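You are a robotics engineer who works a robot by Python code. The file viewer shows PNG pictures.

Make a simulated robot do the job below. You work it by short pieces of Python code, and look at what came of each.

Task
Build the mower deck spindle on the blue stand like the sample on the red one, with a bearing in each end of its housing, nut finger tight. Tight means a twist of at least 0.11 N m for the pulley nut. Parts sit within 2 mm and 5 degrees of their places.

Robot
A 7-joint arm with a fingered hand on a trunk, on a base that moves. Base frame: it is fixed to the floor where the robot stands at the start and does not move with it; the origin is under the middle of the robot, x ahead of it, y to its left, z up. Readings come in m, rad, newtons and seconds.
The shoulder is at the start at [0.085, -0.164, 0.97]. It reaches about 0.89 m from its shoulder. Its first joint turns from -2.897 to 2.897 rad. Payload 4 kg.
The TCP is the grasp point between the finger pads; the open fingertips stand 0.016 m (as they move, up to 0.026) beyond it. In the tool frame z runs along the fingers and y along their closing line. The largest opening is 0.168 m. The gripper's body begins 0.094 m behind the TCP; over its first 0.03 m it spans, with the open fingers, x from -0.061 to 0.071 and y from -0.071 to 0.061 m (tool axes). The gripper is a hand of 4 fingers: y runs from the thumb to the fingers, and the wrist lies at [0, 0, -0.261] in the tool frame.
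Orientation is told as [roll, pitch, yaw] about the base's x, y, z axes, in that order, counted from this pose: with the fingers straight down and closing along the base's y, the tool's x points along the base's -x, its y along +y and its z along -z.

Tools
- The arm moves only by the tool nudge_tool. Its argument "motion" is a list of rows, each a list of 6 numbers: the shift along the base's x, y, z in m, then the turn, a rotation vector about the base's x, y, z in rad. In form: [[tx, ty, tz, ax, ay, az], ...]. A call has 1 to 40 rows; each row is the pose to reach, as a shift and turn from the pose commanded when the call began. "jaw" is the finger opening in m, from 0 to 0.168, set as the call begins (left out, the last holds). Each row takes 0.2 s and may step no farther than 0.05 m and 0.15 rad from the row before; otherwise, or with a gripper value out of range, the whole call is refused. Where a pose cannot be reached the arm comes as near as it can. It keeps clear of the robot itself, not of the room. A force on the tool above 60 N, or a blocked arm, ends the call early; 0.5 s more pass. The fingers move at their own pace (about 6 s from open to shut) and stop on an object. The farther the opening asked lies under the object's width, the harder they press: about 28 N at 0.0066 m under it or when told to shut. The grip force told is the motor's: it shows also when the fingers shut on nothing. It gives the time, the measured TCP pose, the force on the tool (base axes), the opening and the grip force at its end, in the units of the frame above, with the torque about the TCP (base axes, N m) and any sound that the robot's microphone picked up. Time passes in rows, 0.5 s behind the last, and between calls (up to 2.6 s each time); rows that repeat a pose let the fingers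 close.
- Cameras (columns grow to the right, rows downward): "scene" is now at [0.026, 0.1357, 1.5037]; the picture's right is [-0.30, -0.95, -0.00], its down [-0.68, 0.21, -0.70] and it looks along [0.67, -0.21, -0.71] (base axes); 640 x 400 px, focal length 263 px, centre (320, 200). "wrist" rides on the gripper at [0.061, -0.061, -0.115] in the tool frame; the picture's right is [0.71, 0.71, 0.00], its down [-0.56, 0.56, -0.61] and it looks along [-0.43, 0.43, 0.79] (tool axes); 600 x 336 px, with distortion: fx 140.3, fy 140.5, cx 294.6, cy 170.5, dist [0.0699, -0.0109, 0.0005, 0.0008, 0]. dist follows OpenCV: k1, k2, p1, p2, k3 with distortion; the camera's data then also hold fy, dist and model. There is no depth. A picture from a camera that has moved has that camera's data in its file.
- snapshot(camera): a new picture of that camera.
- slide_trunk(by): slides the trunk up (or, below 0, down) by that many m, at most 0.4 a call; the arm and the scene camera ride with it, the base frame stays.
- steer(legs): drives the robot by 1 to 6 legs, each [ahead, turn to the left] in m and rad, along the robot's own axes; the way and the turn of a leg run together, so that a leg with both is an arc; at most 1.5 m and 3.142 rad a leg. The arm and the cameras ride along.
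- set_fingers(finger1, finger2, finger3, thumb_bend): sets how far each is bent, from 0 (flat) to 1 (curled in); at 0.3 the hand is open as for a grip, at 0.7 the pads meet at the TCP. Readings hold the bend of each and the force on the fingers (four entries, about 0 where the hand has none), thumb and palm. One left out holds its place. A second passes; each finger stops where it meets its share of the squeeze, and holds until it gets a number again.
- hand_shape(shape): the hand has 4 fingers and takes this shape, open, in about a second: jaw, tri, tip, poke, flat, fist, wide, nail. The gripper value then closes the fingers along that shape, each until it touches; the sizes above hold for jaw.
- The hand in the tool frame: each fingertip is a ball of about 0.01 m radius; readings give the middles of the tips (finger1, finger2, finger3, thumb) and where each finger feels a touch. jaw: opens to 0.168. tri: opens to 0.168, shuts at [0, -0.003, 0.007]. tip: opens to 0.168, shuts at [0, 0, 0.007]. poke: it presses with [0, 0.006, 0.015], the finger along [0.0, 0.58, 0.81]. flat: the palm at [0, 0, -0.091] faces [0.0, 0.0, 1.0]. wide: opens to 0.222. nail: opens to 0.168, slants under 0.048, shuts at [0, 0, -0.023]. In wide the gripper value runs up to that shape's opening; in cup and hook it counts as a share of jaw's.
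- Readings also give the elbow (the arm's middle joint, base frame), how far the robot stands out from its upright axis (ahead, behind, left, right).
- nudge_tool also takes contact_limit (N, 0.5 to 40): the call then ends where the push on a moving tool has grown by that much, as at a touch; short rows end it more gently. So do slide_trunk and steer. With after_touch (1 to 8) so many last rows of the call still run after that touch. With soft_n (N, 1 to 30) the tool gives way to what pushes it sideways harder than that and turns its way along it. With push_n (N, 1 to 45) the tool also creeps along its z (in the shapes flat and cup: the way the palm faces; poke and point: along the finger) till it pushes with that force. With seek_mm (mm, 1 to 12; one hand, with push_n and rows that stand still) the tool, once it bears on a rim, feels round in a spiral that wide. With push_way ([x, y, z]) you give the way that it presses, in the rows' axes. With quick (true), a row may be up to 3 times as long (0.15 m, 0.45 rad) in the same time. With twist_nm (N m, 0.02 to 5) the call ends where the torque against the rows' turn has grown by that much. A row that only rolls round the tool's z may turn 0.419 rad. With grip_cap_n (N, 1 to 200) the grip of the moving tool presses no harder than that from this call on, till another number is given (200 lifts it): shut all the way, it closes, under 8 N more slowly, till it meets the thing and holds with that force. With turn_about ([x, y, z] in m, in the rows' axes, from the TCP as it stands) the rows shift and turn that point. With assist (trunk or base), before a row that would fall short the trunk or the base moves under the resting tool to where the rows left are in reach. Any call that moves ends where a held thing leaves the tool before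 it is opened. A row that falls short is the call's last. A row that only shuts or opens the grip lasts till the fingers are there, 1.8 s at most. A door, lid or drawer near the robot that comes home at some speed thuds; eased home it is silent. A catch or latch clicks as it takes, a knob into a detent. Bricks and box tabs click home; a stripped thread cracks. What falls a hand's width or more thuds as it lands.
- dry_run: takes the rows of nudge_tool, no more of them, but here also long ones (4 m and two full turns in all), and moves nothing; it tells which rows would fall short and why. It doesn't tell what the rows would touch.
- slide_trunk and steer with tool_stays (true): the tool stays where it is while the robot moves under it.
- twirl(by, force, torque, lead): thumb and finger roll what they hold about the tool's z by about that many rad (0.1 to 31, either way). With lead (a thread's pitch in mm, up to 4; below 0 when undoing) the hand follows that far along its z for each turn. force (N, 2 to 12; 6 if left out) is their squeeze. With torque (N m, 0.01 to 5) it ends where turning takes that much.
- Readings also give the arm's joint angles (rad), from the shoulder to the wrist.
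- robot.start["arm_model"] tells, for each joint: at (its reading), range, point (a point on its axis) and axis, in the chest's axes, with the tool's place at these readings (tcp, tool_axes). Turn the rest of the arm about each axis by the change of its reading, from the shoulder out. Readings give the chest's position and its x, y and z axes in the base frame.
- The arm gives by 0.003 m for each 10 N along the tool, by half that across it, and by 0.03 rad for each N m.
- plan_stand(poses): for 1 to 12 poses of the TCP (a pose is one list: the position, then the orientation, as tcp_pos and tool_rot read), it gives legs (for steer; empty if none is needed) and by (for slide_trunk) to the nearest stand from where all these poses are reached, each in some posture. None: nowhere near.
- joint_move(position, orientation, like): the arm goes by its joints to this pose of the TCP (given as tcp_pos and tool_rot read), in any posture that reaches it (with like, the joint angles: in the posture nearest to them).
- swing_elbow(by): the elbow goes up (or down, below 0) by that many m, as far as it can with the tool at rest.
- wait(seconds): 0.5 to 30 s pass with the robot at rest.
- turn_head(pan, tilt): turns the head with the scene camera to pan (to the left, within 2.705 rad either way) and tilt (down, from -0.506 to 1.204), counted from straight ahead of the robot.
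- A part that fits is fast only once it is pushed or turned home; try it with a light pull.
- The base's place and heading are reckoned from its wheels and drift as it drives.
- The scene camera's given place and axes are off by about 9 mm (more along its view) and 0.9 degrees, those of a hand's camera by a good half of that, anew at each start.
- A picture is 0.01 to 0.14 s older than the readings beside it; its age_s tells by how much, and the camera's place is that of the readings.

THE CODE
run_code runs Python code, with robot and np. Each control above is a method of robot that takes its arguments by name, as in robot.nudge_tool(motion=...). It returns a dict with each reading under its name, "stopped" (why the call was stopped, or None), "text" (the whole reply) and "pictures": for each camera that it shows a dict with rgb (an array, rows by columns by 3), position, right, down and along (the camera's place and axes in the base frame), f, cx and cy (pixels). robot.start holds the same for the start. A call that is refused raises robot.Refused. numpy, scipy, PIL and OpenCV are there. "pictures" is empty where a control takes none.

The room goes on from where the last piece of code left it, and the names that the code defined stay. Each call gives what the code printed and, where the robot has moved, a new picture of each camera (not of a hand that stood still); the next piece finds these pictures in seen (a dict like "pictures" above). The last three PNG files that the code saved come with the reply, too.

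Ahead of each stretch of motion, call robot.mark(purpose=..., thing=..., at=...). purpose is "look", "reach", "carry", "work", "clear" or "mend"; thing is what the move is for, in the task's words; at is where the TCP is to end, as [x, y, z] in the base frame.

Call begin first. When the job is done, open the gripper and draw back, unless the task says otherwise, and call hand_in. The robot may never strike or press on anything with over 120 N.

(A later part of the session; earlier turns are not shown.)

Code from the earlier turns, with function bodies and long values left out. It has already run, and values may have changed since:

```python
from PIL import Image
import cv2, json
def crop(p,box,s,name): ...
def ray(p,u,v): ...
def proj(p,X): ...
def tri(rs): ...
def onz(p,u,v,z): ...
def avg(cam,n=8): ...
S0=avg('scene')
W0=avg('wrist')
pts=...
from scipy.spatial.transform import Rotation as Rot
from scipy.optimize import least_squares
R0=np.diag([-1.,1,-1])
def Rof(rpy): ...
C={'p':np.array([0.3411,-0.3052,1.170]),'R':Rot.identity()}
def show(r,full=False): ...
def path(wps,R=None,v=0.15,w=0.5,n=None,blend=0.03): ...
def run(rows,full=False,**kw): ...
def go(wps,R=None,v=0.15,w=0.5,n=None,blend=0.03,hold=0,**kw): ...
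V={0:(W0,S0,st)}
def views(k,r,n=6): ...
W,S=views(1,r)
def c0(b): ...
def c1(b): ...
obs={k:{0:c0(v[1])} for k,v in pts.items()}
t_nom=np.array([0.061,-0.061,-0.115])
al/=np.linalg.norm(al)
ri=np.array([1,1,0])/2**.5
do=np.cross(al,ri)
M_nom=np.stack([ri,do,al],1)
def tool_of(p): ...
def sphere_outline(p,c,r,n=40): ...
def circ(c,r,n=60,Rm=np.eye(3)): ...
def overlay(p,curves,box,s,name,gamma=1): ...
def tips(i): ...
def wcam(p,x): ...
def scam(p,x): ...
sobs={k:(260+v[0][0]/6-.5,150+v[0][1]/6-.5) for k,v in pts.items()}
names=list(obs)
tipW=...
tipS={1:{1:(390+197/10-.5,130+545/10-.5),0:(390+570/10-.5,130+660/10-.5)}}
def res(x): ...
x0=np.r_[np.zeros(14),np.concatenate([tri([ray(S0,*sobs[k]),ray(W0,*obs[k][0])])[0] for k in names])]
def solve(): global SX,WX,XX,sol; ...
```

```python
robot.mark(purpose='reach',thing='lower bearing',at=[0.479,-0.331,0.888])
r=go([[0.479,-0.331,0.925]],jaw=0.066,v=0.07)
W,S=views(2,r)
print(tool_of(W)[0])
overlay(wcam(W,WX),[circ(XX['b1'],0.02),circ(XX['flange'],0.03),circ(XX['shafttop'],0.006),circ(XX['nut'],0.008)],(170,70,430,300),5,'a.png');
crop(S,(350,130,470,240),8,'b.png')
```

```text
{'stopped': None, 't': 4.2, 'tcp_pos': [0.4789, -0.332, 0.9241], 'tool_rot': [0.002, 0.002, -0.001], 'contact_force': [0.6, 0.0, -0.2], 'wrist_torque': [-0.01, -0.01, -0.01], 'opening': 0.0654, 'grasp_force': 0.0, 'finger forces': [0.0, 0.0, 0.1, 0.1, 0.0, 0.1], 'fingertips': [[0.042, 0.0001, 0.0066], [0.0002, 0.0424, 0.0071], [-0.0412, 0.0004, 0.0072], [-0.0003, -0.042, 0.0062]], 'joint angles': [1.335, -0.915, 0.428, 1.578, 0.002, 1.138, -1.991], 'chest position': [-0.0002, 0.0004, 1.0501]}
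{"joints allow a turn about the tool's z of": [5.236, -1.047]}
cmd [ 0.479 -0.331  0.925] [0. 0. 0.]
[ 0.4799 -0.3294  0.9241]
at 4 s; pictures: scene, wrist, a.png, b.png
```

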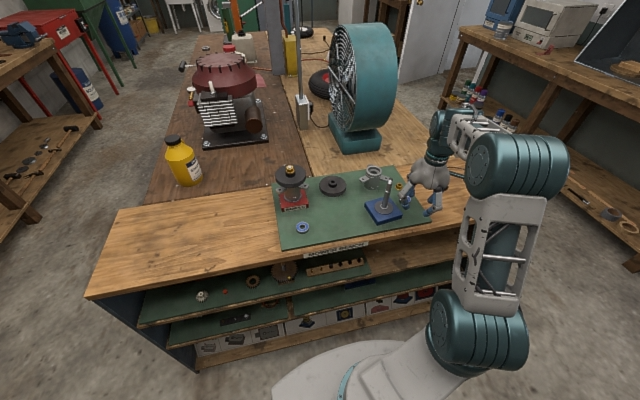

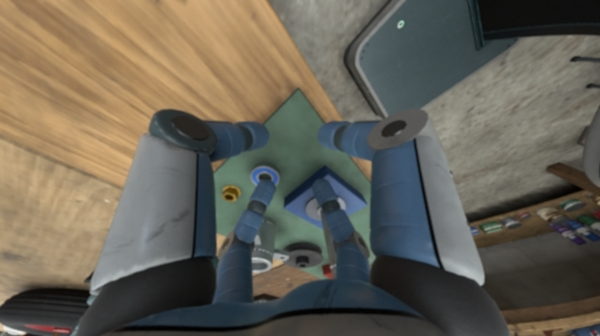

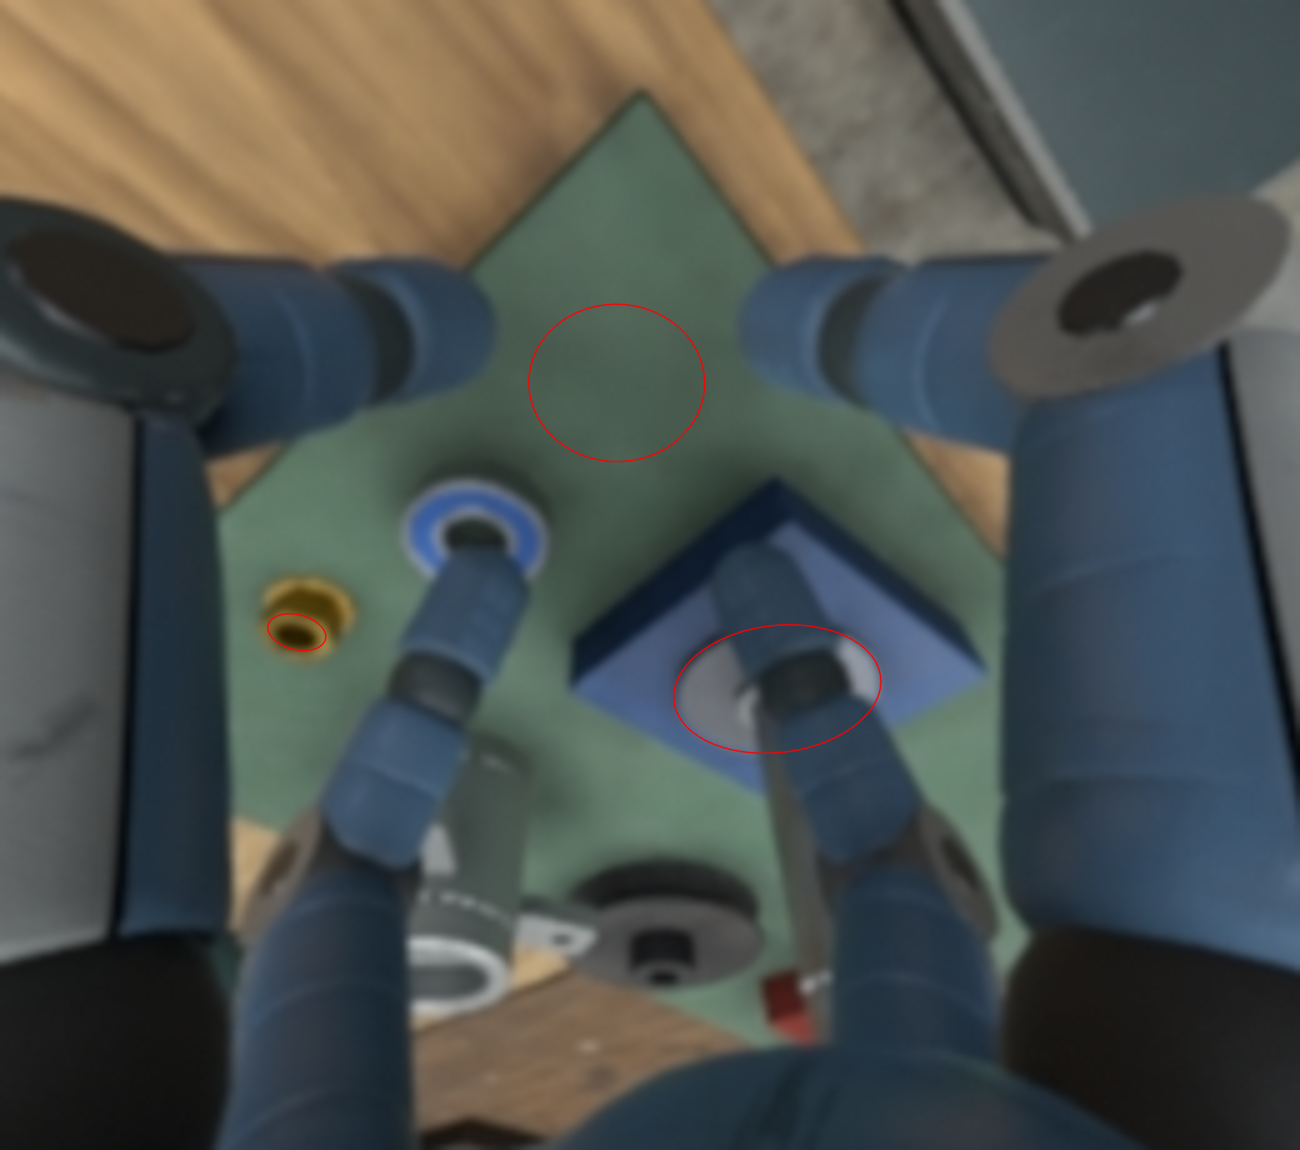

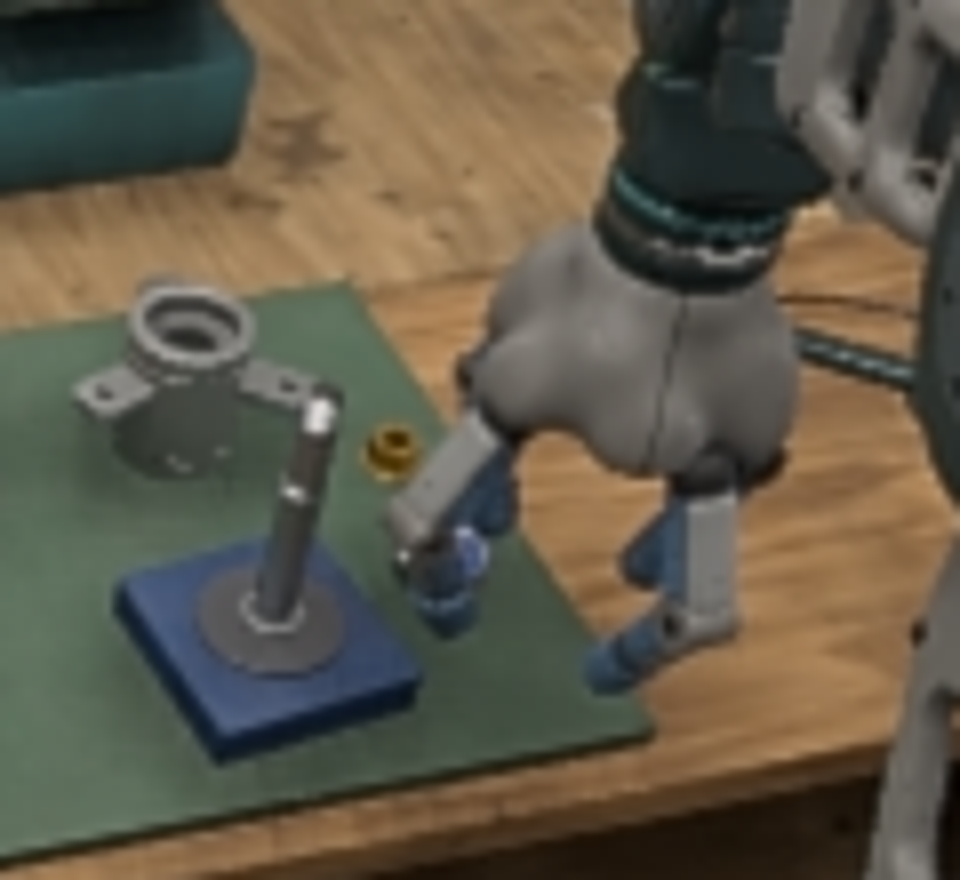

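```python
print(r['text'])
def c2(b): return (170+b[0]/5-.5,70+b[1]/5-.5)
for k,b in dict(nut=(295,635),pul=(662,977),m1=(642,92)).items(): obs[k][2]=c2(b)
# stand corners
names+=['s1','s2','s3']
obs['s1']={0:c0((476,260)),1:(230+674/8-.5,100+345/8-.5),2:c2((792,520))}
obs['s2']={0:c0((385,370)),1:(230+441/8-.5,100+566/8-.5),2:c2((570,687))}
obs['s3']={0:c0((611,357)),1:(230+908/8-.5,100+545/8-.5),2:c2((989,674))}
sobs['s1']=(350+582/11-.5,155+654/11-.5);sobs['s3']=(350+305/11-.5,155+737/11-.5)
x0=np.r_[sol.x,np.concatenate([tri([ray(wcam(V[i][0],WX),*uv) for i,uv in obs[k].items()])[0] for k in ['s1','s2','s3']])]
solve()
print(onz(wcam(W,WX),*c2((475,535)),XX['b1'][2]))
d=np.abs(S['rgb'].astype(int)-S0['rgb']).sum(2).clip(0,255).astype(np.uint8)
crop(d,(160,20,480,300),3,'a.png')
Wn=avg('wrist',4);print(np.abs(Wn['rgb'].astype(int)-W['rgb'])[160:195,245:285].mean())
crop(Wn,(210,150,300,215),12,'b.png')
```

```text
t: 4.2
tcp_pos: [0.4789, -0.332, 0.9241]
tool_rot: [0.002, 0.002, -0.001]
contact_force: [0.6, 0.0, -0.2]
wrist_torque: [-0.01, -0.01, -0.01]
opening: 0.0654
grasp_force: 0.0
shape: jaw
bend: [0.54, 0.54, 0.55, 0.54]
finger forces: [0.0, 0.0, 0.1, 0.1, 0.0, 0.1]
fingertips: [[0.042, 0.0001, 0.0066], [0.0002, 0.0424, 0.0071], [-0.0412, 0.0004, 0.0072], [-0.0003, -0.042, 0.0062]]
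joint angles: [1.335, -0.915, 0.428, 1.578, 0.002, 1.138, -1.991]
elbow: [0.2269, -0.2182, 1.2738]
joints allow a turn about the tool's z of: [5.236, -1.047]
trunk travel left (down, up): [-0.533, 0.057]
robot x, y, heading: [-0.0, 0.0033, 0.0]
stands out: [0.564, 0.255, 0.267, 0.417]
chest position: [-0.0002, 0.0004, 1.0501]
chest axes: [[1.0, 0.0, 0.0], [0.0, 1.0, 0.0001], [0.0, -0.0001, 1.0]]
head pan, tilt: [-0.305, 0.789]
cost 57.16533309953561 69
[ 0.001  -0.0015  0.013  -0.0028  0.0039  0.0042 -0.0036] [0.0008 0.0007 0.0014 0.0023 0.0024 0.0032 0.0051]
[ 0.0059 -0.0054 -0.0011 -0.0055 -0.0007 -0.0098  0.0062] [0.0037 0.0032 0.0066 0.0038 0.0046 0.0039 0.0079]
b1 [ 0.4783 -0.3314  0.8857] [0.0011 0.001  0.0016]
b2 [0.5207 0.0305 0.8857] [0.0018 0.0025 0.0016]
nut [ 0.6018 -0.3411  0.8871] [0.0018 0.001  0.0018]
hous [ 0.6418 -0.2531  0.9418] [0.002  0.0013 0.0018]
pul [ 0.6673 -0.1162  0.9043] [0.0018 0.0019 0.0015]
shafttop [ 0.5124 -0.2315  1.0164] [0.001  0.0011 0.0012]
flange [ 0.5122 -0.2319  0.8986] [0.0011 0.0011 0.0017]
m1 [ 0.4356 -0.3665  0.8712] [0.0009 0.0009 0.0018]
m2 [ 0.7272 -0.384   0.8714] [0.0023 0.0012 0.0019]
m3 [0.4656 0.1048 0.8711] [0.0023 0.0028 0.0019]
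samp [0.6443 0.0309 1.0203] [0.0028 0.0025 0.0021]
s1 [ 0.4711 -0.2784  0.8943] [0.0009 0.0011 0.0015]
s2 [ 0.5597 -0.2715  0.8919] [0.002  0.0017 0.0023]
s3 [ 0.4659 -0.1904  0.894 ] [0.001  0.0014 0.0013]
[ 0.5362 -0.3271  0.8857]
2.920952380952381
at 4 s; pictures: a.png, b.png
```

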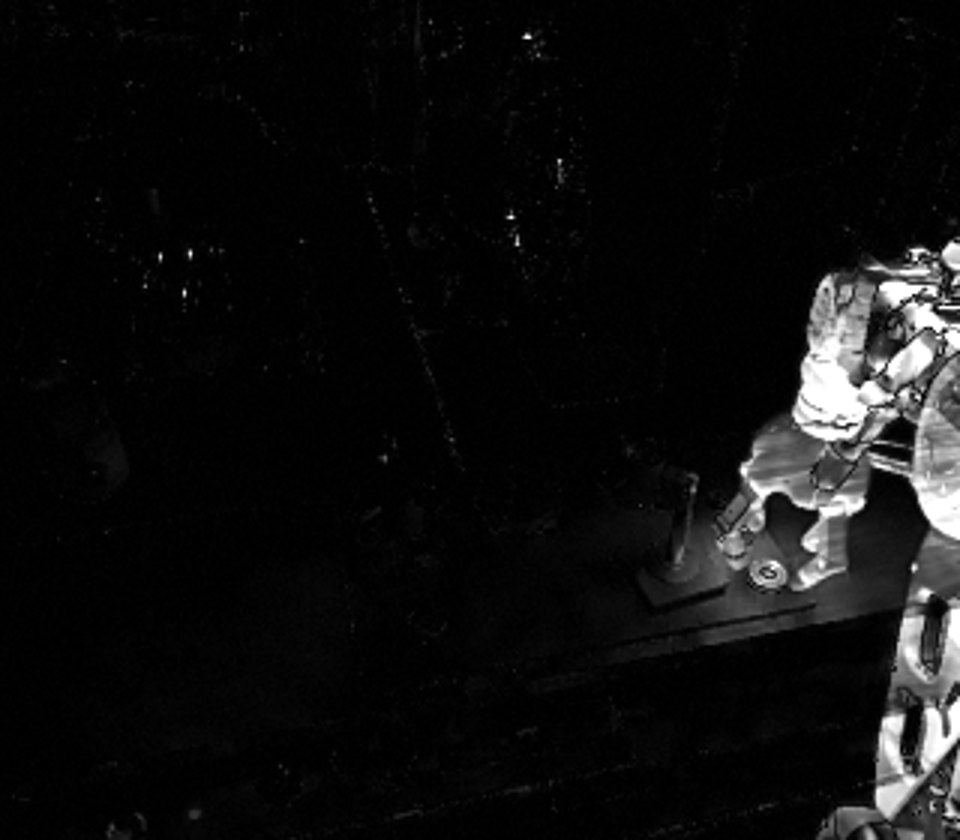

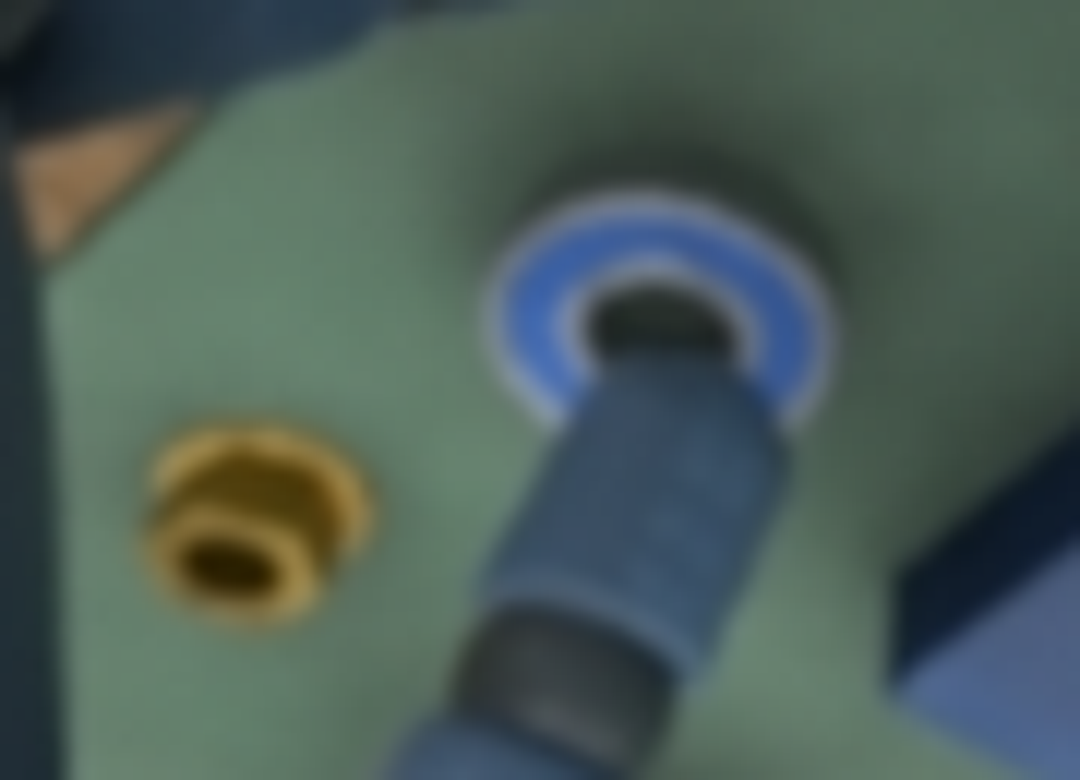

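```python
robot.mark(purpose='reach',thing='lower bearing',at=[0.536,-0.327,0.889])
r=go([[0.5357,-0.3278,0.915]],R=Rof([0,0,np.pi/4]),jaw=0.056,v=0.07,w=0.6)
W,S=views(3,r)
print(tool_of(W)[0],Rot.from_matrix(tool_of(W)[1]@R0).as_euler('xyz'))
B1=np.array([0.5362,-0.3271,0.8857])
overlay(wcam(W,WX),[circ(B1,0.02),circ(XX['flange'],0.03),circ(XX['shafttop'],0.006),circ(XX['nut'],0.008),circ(XX['b2'],0.02)],(190,90,410,290),6,'a.png');
crop(S,(350,130,470,240),8,'b.png')
```

```text
{'stopped': None, 't': 6.2, 'tcp_pos': [0.5348, -0.328, 0.9153], 'tool_rot': [0.005, 0.0, 0.782], 'contact_force': [0.3, -0.4, 0.0], 'wrist_torque': [-0.02, 0.04, 0.0], 'opening': 0.0552, 'grasp_force': 0.0, 'finger forces': [0.0, 0.2, 0.0, 0.0, 0.0, 0.1], 'fingertips': [[0.0361, -0.0001, 0.0069], [0.0, 0.0371, 0.0073], [-0.0378, 0.0005, 0.006], [0.0002, -0.0365, 0.0066]], 'joint angles': [1.241, -0.853, 0.593, 1.354, -0.005, 1.199, -2.738], 'chest position': [-0.0003, 0.0004, 1.0501]}
{"joints allow a turn about the tool's z of": [5.934, -0.175]}
cmd [ 0.5357 -0.3278  0.915 ] [0.     0.     0.7854]
[ 0.5357 -0.3278  0.9139] [ 0.0061 -0.0006  0.784 ]
at 6 s; pictures: scene, wrist, a.png, b.png
```

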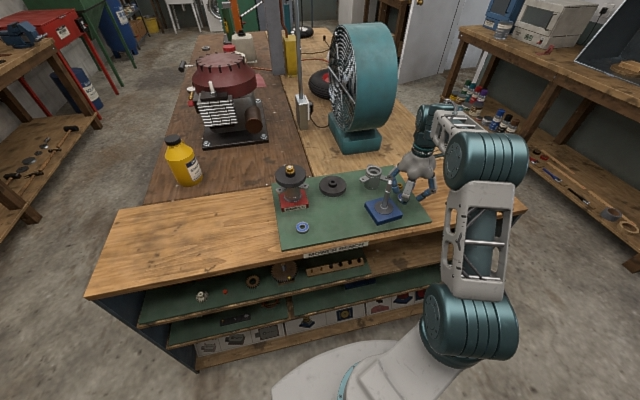

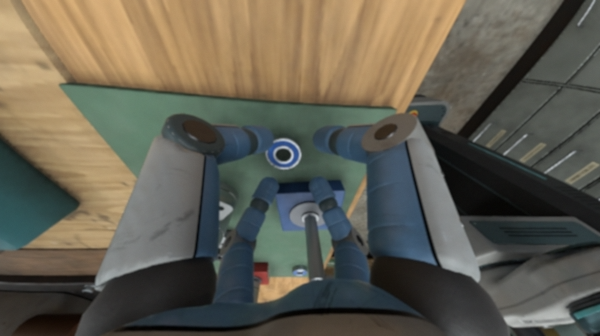

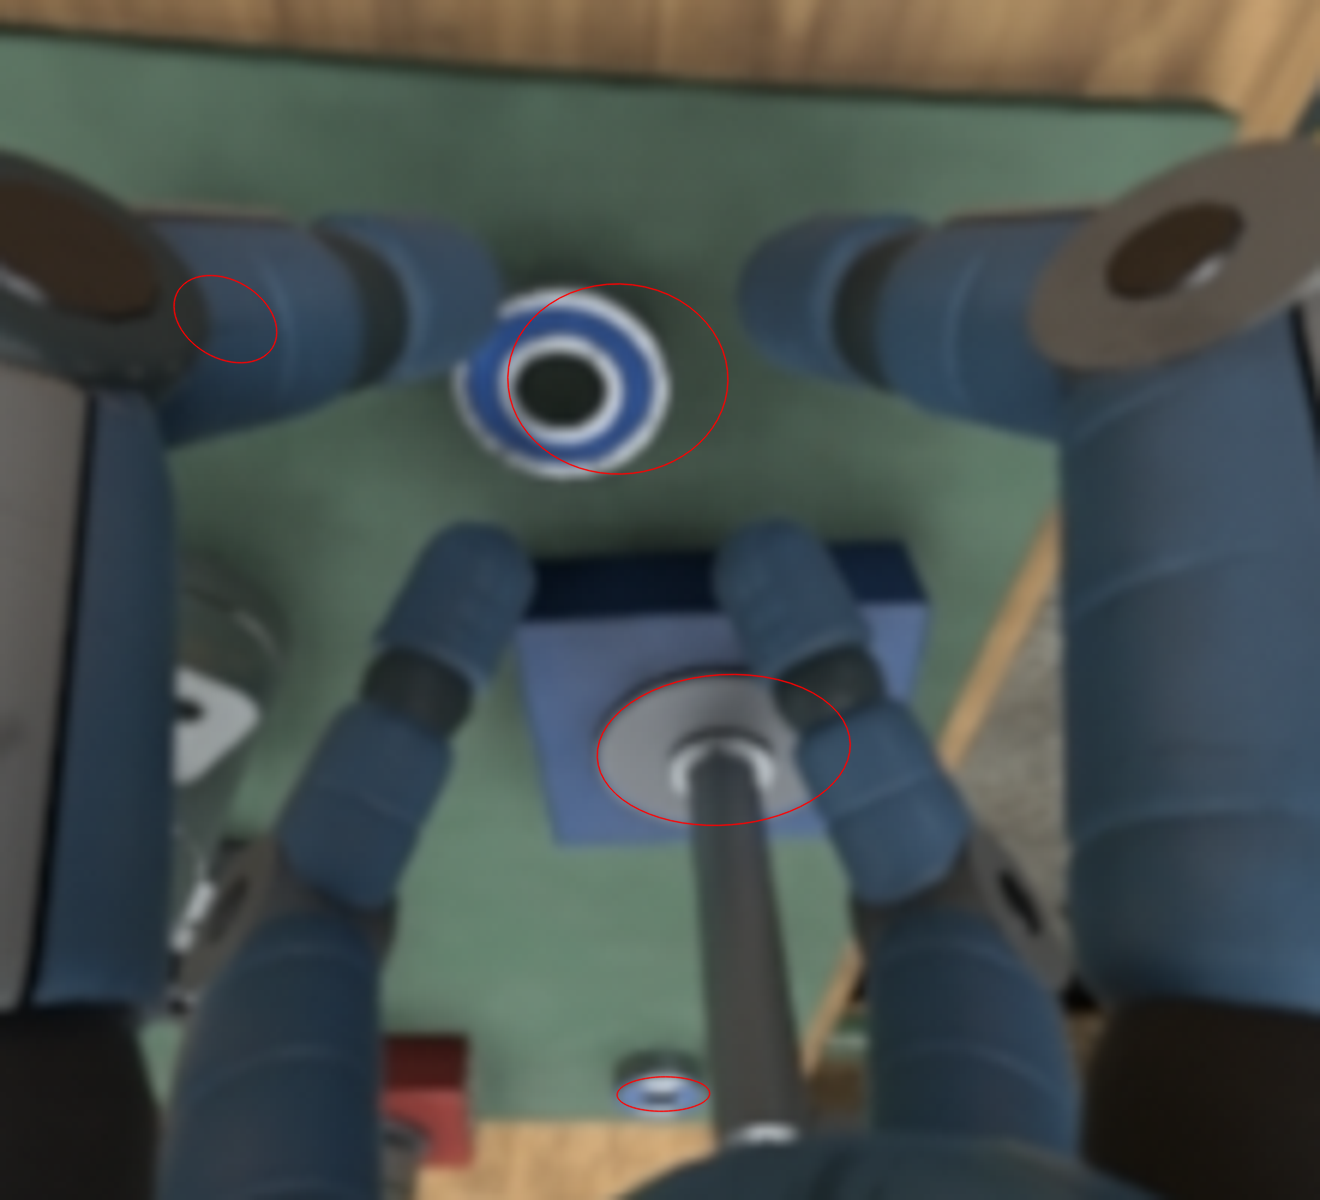

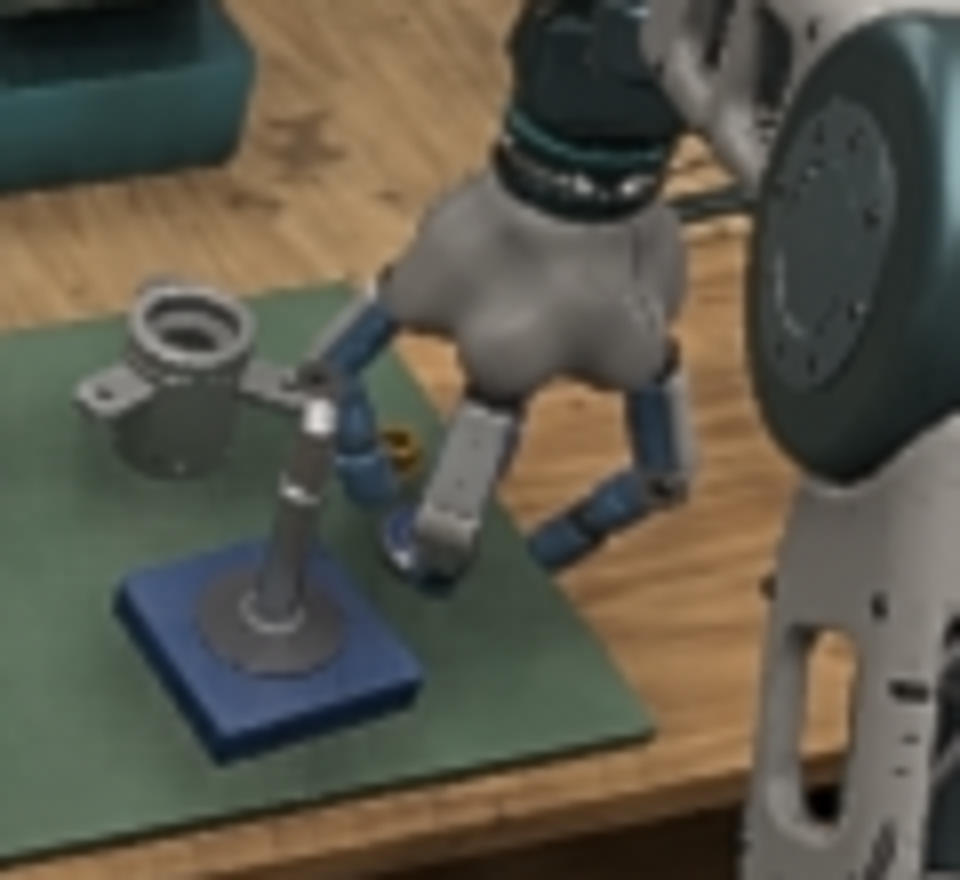

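```python
Wn=avg('wrist',6)
from scipy.ndimage import map_coordinates, gaussian_filter
def chan(p,w): return p['rgb'].astype(float)@np.array(w,float)
def edges(p,Xs,Ns,w,sign=1,rng=2.5,thr=2):
    # Xs points, Ns 3D outward dirs, tangent = along the sequence
    uv=proj(p,Xs);tg=np.gradient(uv,axis=0);n=np.stack([-tg[:,1],tg[:,0]],1);n/=np.linalg.norm(n,axis=1)[:,None]
    n*=np.sign(((proj(p,Xs+1e-4*Ns)-uv)*n).sum(1))[:,None]
    I=chan(p,w);s=np.arange(-rng,rng+.01,.05)
    P=uv[:,None,:]+s[None,:,None]*n[:,None,:]
    f=lambda Q: map_coordinates(I,[Q[...,1],Q[...,0]],order=3)
    g=sign*(f(P+.5*n[:,None,:])-f(P-.5*n[:,None,:]))
    k=g.argmax(1);ok=(k>2)&(k<len(s)-3)&(g.max(1)>thr)
    return (uv+s[k][:,None]*n)[ok]
def cedges(p,c,r,w,sign=1,a=(0,360),n=48,**kw):
    t=np.radians(np.linspace(*a,n));N=np.stack([np.cos(t),np.sin(t),0*t],1)
    return edges(p,np.array(c)+r*N,N,w,sign,**kw)
def rays(p,uv):
    uv=np.asarray(uv,float)
    if 'dist' in p:
        K=np.array([[p['f'],0,p['cx']],[0,p['fy'],p['cy']],[0,0,1.]])
        xy=cv2.undistortPointsIter(uv[:,None,:].copy(),K,np.array(p['dist']),None,None,(3,30,1e-12))[:,0]
    else: xy=(uv-[p['cx'],p['cy']])/p['f']
    d=np.outer(xy[:,0],p['right'])+np.outer(xy[:,1],p['down'])+p['along'];return d/np.linalg.norm(d,axis=1)[:,None]
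def onzs(p,uv,z):
    d=rays(p,uv);return p['position']+d*((z-p['position'][2])/d[:,2])[:,None]
def fitc(p,uv,z):
    Q=onzs(p,uv,z)[:,:2]
    s=least_squares(lambda x:np.linalg.norm(Q-x[:2],axis=1)-x[2],np.r_[Q.mean(0),0.02],loss='cauchy',f_scale=0.0002,x_scale=.001)
    return s.x,np.median(np.abs(s.fun)),len(Q)
BLUE=[-1,0,1]
def c3(b): return (190+b[0]/6-.5,90+b[1]/6-.5)
for q in (W,Wn):
    p=wcam(q,WX);c=onz(p,*c3((560,388)),0.8845)
    print(c,fitc(p,cedges(p,c,0.0172,BLUE,-1),0.8845),fitc(p,cedges(p,c,0.0115,BLUE,1),0.8845),fitc(p,cedges(p,c,0.0085,[1,1,1],1),0.8845),fitc(p,cedges(p,c,0.02,[1,1,1],-1),0.8845),sep='\n')
p=wcam(V[1][0],WX);c=onz(p,*obs['b1'][1],0.8845)
print(fitc(p,cedges(p,c,0.0172,BLUE,-1,rng=1.5),0.8845),fitc(p,cedges(p,c,0.02,[1,1,1],-1),0.8845))
for k,b in dict(b2=(660,1097),m1=(1234,118),s1=(927,601),s2=(513,624)).items(): obs[k][3]=c3(b)
crop(W,(40,65,100,115),10,'a.png')
```

```text
[ 0.5469 -0.3262  0.8845]
(array([ 0.5468, -0.3256,  0.0166]), np.float64(0.00010567247291429736), 48)
(array([ 0.5467, -0.3257,  0.0116]), np.float64(8.558313121360267e-05), 48)
(array([ 0.5468, -0.3255,  0.0082]), np.float64(6.643685392760095e-05), 48)
(array([ 0.5467, -0.3253,  0.0199]), np.float64(0.0001372164536313017), 45)
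[ 0.5469 -0.3262  0.8845]
(array([ 0.5468, -0.3256,  0.0166]), np.float64(6.150230114348142e-05), 48)
(array([ 0.5468, -0.3258,  0.0116]), np.float64(8.103583518382588e-05), 48)
(array([ 0.5468, -0.3255,  0.0082]), np.float64(6.951844106818476e-05), 48)
(array([ 0.5467, -0.3253,  0.0199]), np.float64(0.00013529087823381698), 46)
(array([ 0.4789, -0.3303,  0.0171]), np.float64(9.880970002761232e-05), 48) (array([ 0.4791, -0.3301,  0.0203]), np.float64(7.521563075500552e-05), 48)
at 6 s; pictures: a.png
```

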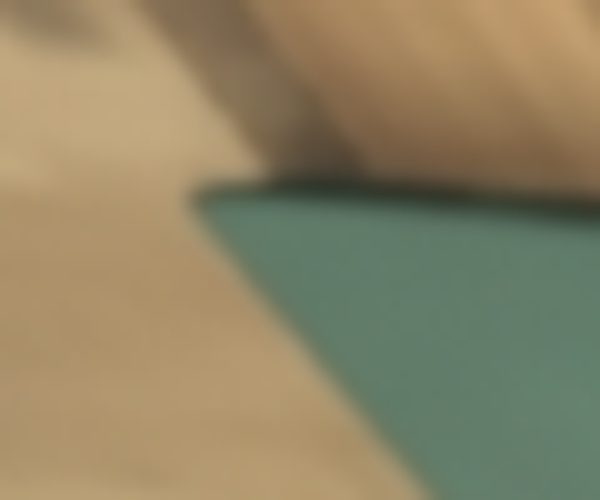

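```python
p=wcam(r['pictures']['wrist'],WX);print(fitc(p,cedges(p,[0.5468,-0.3256,0.8845],0.0168,BLUE,-1),0.8845),r['pictures']['wrist']['age_s'])
obs['m2'][3]=(40+186/10-.5,65+200/10-.5)
robot.mark(purpose='reach',thing='lower bearing',at=[0.5468,-0.3256,0.889])
r=go([[0.5468,-0.3256,0.906],[0.5468,-0.3256,0.885]],v=0.02,blend=0.005,contact_limit=2.5)
W,S=views(4,r)
def tp(W):
    P,Rt=tool_of(W);print('true',P,Rot.from_matrix(Rt@R0).as_euler('xyz'));return P
tp(W)
B1=np.array([0.5468,-0.3256,0.8845])
overlay(wcam(W,WX),[circ(B1,0.02),circ(XX['flange'],0.03)],(220,110,380,260),7,'a.png');
```

```text
Traceback (most recent call last):
  File "code12", line 2, in <module>
    p=wcam(r['pictures']['wrist'],WX);print(fitc(p,cedges(p,[0.5468,-0.3256,0.8845],0.0168,BLUE,-1),0.8845),r['pictures']['wrist']['age_s'])
           ~~~~~~~~~~~~~^^^^^^^^^
KeyError: 'wrist'
at 6 s; pictures: none, as the robot has not moved
```

```python
p=wcam(avg('wrist',2),WX);f=fitc(p,cedges(p,[0.5468,-0.3256,0.8845],0.0168,BLUE,-1),0.8845);print(f)
assert np.linalg.norm(f[0][:2]-[0.5468,-0.3256])<0.001
obs['m2'][3]=(40+186/10-.5,65+200/10-.5)
def tp(W):
    P,Rt=tool_of(W);print('true',P,Rot.from_matrix(Rt@R0).as_euler('xyz'));return P
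robot.mark(purpose='reach',thing='lower bearing',at=[0.5468,-0.3256,0.889])
r=go([[0.5468,-0.3256,0.906],[0.5468,-0.3256,0.885]],v=0.02,blend=0.005,contact_limit=2.5)
W,S=views(4,r)
tp(W)
B1=np.array([0.5468,-0.3256,0.8845])
overlay(wcam(W,WX),[circ(B1,0.02),circ(XX['flange'],0.03)],(220,110,380,260),7,'a.png');
```

```text
(array([ 0.5467, -0.3256,  0.0165]), np.float64(0.00010399194133515859), 48)
{'stopped': "stopped in row 9: the force on the tool changed by as much as was asked; the commanded pose now lies on the row's line, as far along as the tool got", 't': 8.5, 'tcp_pos': [0.5458, -0.3265, 0.8918], 'tool_rot': [0.002, -0.001, 0.78], 'contact_force': [-0.1, 0.2, -0.8], 'wrist_torque': [-0.03, -0.04, 0.01], 'opening': 0.0552, 'grasp_force': 0.0, 'finger forces': [0.0, 0.0, 0.2, 0.0, 0.7, 0.0], 'fingertips': [[0.0361, -0.0001, 0.0069], [0.0, 0.0371, 0.0073], [-0.0378, 0.0005, 0.006], [0.0002, -0.0365, 0.0066]], 'joint angles': [1.25, -0.876, 0.663, 1.323, -0.005, 1.157, -2.721], 'chest position': [-0.0002, 0.0004, 1.0497]}
{'touch': [None, None, None, [0.001, -0.0393, 0.0174]], "joints allow a turn about the tool's z of": [5.934, -0.175], 'stopped in row 9': "the force on the tool changed by as much as was asked; the commanded pose now lies on the row's line, as far along as the tool got"}
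cmd [ 0.5458 -0.3265  0.8918] [ 0.002 -0.001  0.78 ]
true [ 0.5477 -0.325   0.8904] [ 0.0037 -0.0031  0.7811]
at 8 s; pictures: scene, wrist, a.png
```

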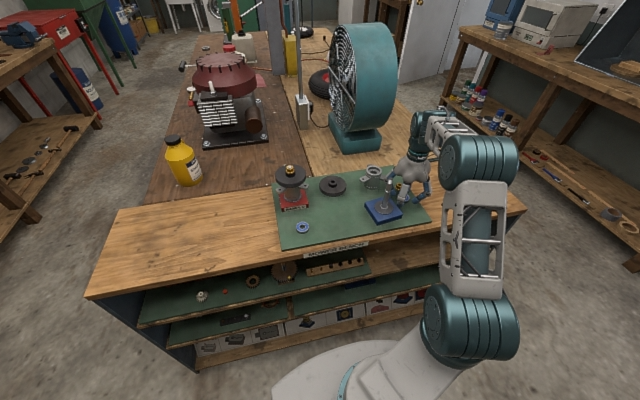

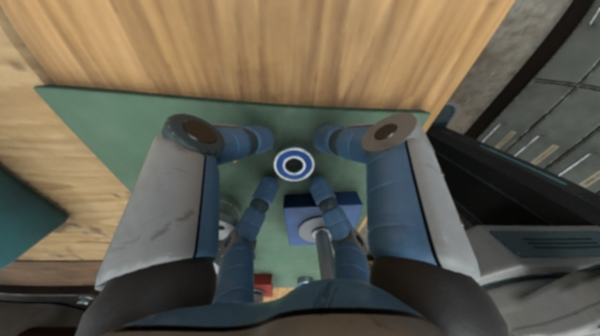

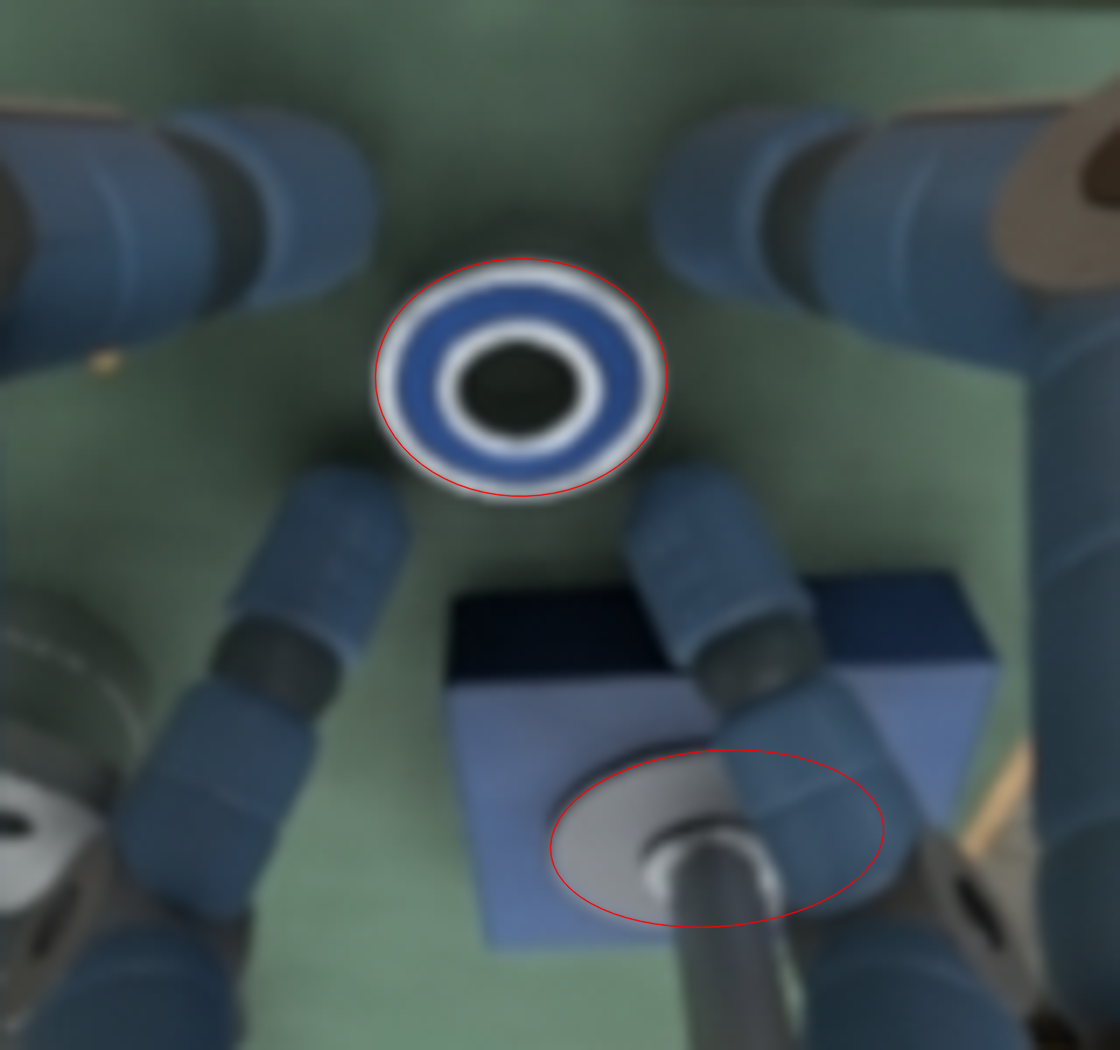

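```python
C['p']=np.array([0.5468,-0.3256,0.891]);C['R']=Rof([0,0,np.pi/4])
robot.mark(purpose='reach',thing='lower bearing',at=[0.5468,-0.3256,0.891])
r=run([[0,0,0,0,0,0]],jaw=0.028,grip_cap_n=16)
W,S=views(5,r);tp(W)
overlay(wcam(W,WX),[circ(B1,0.02),circ(XX['flange'],0.03)],(220,110,380,260),7,'a.png');
```

```text
{'stopped': None, 't': 9.8, 'tcp_pos': [0.5457, -0.3265, 0.8913], 'tool_rot': [0.004, -0.001, 0.78], 'contact_force': [-0.6, 0.5, -0.1], 'wrist_torque': [0.04, -0.01, -0.02], 'opening': 0.0353, 'grasp_force': 15.8, 'finger forces': [14.1, 15.1, 14.2, 0.1, 15.7, 0.0], 'fingertips': [[0.0257, 0.0001, 0.0061], [0.0, 0.0273, 0.0054], [-0.0263, 0.0, 0.0056], [0.0001, -0.025, 0.0067]], 'joint angles': [1.25, -0.876, 0.665, 1.321, -0.005, 1.159, -2.719], 'chest position': [-0.0002, 0.0004, 1.0497]}
{'mean force': [0.22, -0.07, 0.58], 'touch': [[0.0201, -0.0012, 0.006], [0.0006, 0.02, 0.0066], [-0.0186, 0.0009, 0.0059], [-0.0009, -0.019, 0.0059]], "joints allow a turn about the tool's z of": [5.934, -0.175]}
cmd [ 0.5468 -0.3256  0.891 ] [0.     0.     0.7854]
true [ 0.5477 -0.3234  0.8904] [ 0.0055 -0.0005  0.781 ]
at 10 s; pictures: scene, wrist, a.png
```

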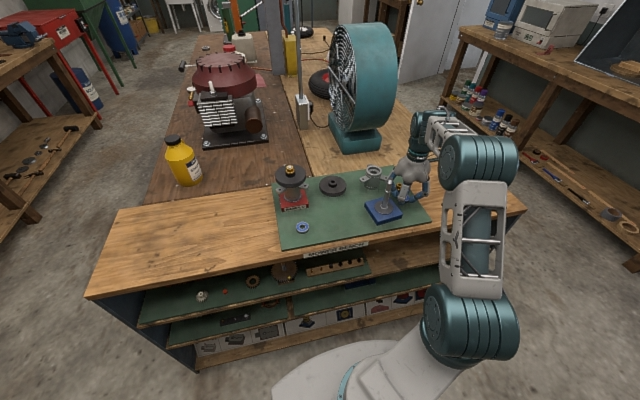

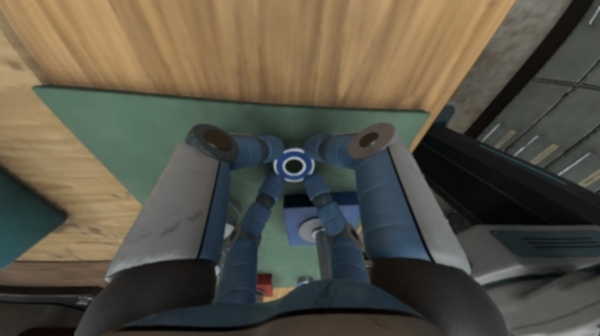

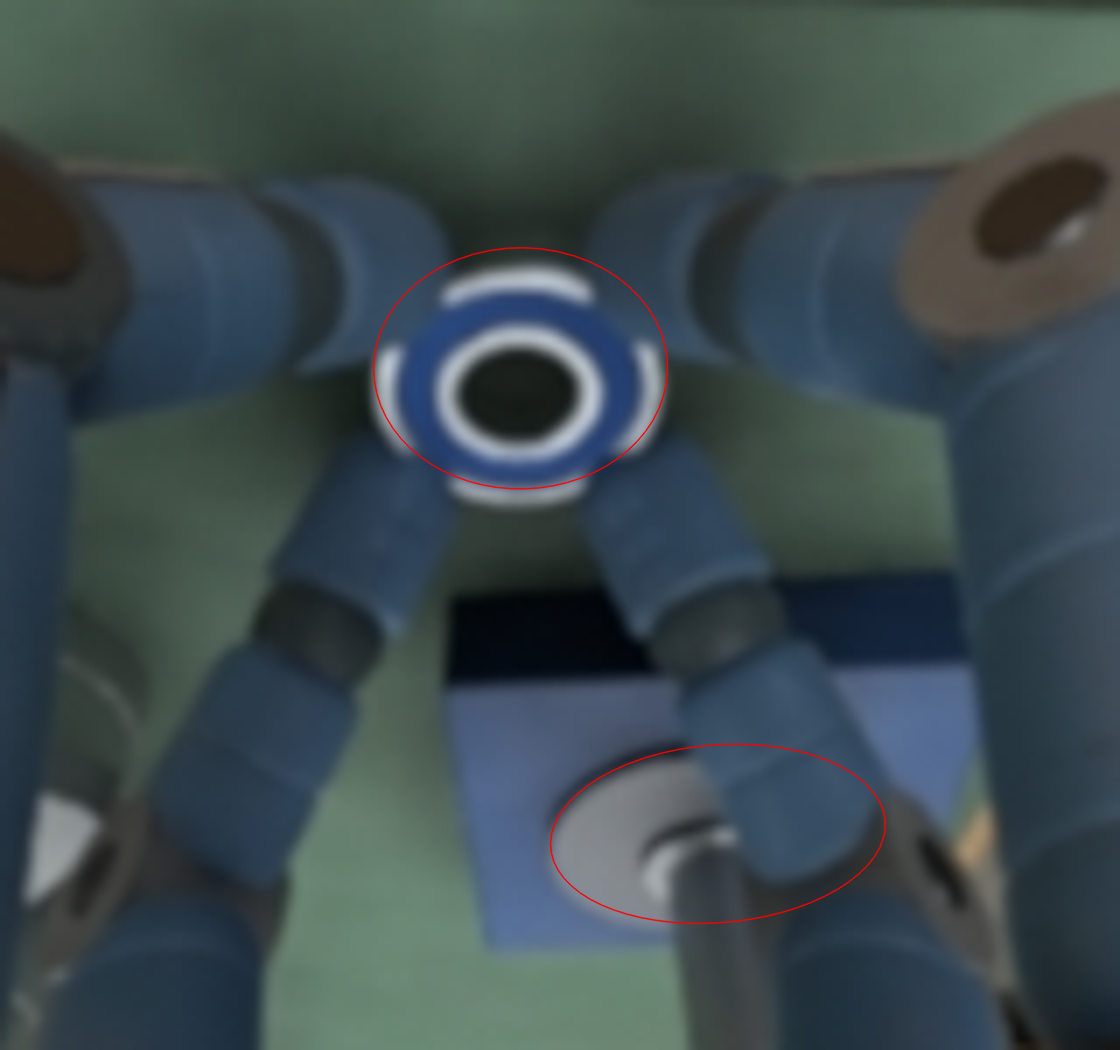

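```python
CMD={0:([0.3411,-0.3052,1.17],0),1:([0.47,-0.335,1.03],0),2:([0.479,-0.331,0.925],0),3:([0.5357,-0.3278,0.915],np.pi/4),4:([0.5468,-0.3256,0.891],np.pi/4),5:([0.5468,-0.3256,0.891],np.pi/4)}
def views(k,r,n=6):
    V[k]=(avg('wrist',n),avg('scene',n),r);CMD[k]=(C['p'].copy(),C['R'].as_euler('xyz')[2]);tp(V[k][0]);return V[k][:2]
x0=sol.x.copy();solve()
SH=(XX['flange']+XX['shafttop'])[:2]/2
robot.mark(purpose='carry',thing='lower bearing',at=[SH[0],SH[1],0.928])
r=go([[0.5468,-0.3256,1.066],[SH[0],SH[1],1.066]],R=Rof([0,0,0]),v=0.1,blend=0.05)
W,S=views(6,r)
overlay(wcam(W,WX),[circ(XX['shafttop'],0.006),circ(XX['flange'],0.03)],(230,80,360,200),8,'a.png');
crop(S,(350,120,450,230),9,'b.png')
```

```text
cost 62.44747813389032 79
[ 0.0008 -0.0013  0.0145 -0.0037  0.0041  0.0048 -0.0063] [0.0006 0.0007 0.001  0.0018 0.0024 0.0031 0.004 ]
[ 0.0056 -0.0054 -0.0026 -0.005  -0.0022 -0.0083  0.0058] [0.0036 0.0032 0.0064 0.0038 0.0042 0.0038 0.0079]
b1 [ 0.4788 -0.3309  0.8858] [0.0008 0.0007 0.0012]
b2 [0.5219 0.0321 0.8858] [0.0014 0.0018 0.0012]
nut [ 0.6028 -0.3406  0.8864] [0.0016 0.0007 0.0016]
hous [ 0.643  -0.2525  0.9413] [0.0017 0.0011 0.0017]
pul [ 0.6687 -0.1152  0.9039] [0.0015 0.0015 0.0013]
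shafttop [ 0.5133 -0.2309  1.016 ] [0.0008 0.0008 0.0011]
flange [ 0.5131 -0.2312  0.8981] [0.0008 0.0008 0.0016]
m1 [ 0.4365 -0.3659  0.8701] [0.0006 0.0006 0.001 ]
m2 [ 0.7295 -0.3841  0.8703] [0.0014 0.0009 0.0011]
m3 [0.4669 0.1067 0.87  ] [0.002  0.0021 0.0011]
samp [0.6459 0.0321 1.0202] [0.0025 0.002  0.002 ]
s1 [ 0.4722 -0.2776  0.893 ] [0.0005 0.0006 0.001 ]
s2 [ 0.5597 -0.2716  0.8925] [0.0007 0.0008 0.0012]
s3 [ 0.4668 -0.1896  0.8934] [0.0008 0.001  0.0012]
{'stopped': None, 't': 12.9, 'tcp_pos': [0.5122, -0.2311, 1.0639], 'tool_rot': [-0.003, 0.002, -0.002], 'contact_force': [-0.7, -0.6, -0.8], 'wrist_torque': [-0.04, 0.01, 0.0], 'opening': 0.0348, 'grasp_force': 16.1, 'finger forces': [13.9, 14.9, 13.9, 0.0, 14.8, 0.1], 'fingertips': [[0.0257, 0.0001, 0.0061], [0.0, 0.0256, 0.0068], [-0.0263, 0.0, 0.0056], [0.0005, -0.026, 0.0057]], 'joint angles': [0.895, -0.639, 0.154, 1.464, 0.101, 1.524, -1.925], 'chest position': [0.0001, 0.0004, 1.05]}
{'touch': [[0.0197, -0.0005, 0.0062], [0.0013, 0.0196, 0.0059], [-0.0192, 0.0011, 0.0057], [-0.001, -0.0185, 0.0061]], "joints allow a turn about the tool's z of": [6.283, -2.094]}
cmd [ 0.5132 -0.2311  1.066 ] [0. 0. 0.]
true [ 0.5131 -0.2294  1.0663] [-0.0008  0.0001 -0.0024]
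at 13 s; pictures: scene, wrist, a.png, b.png
```

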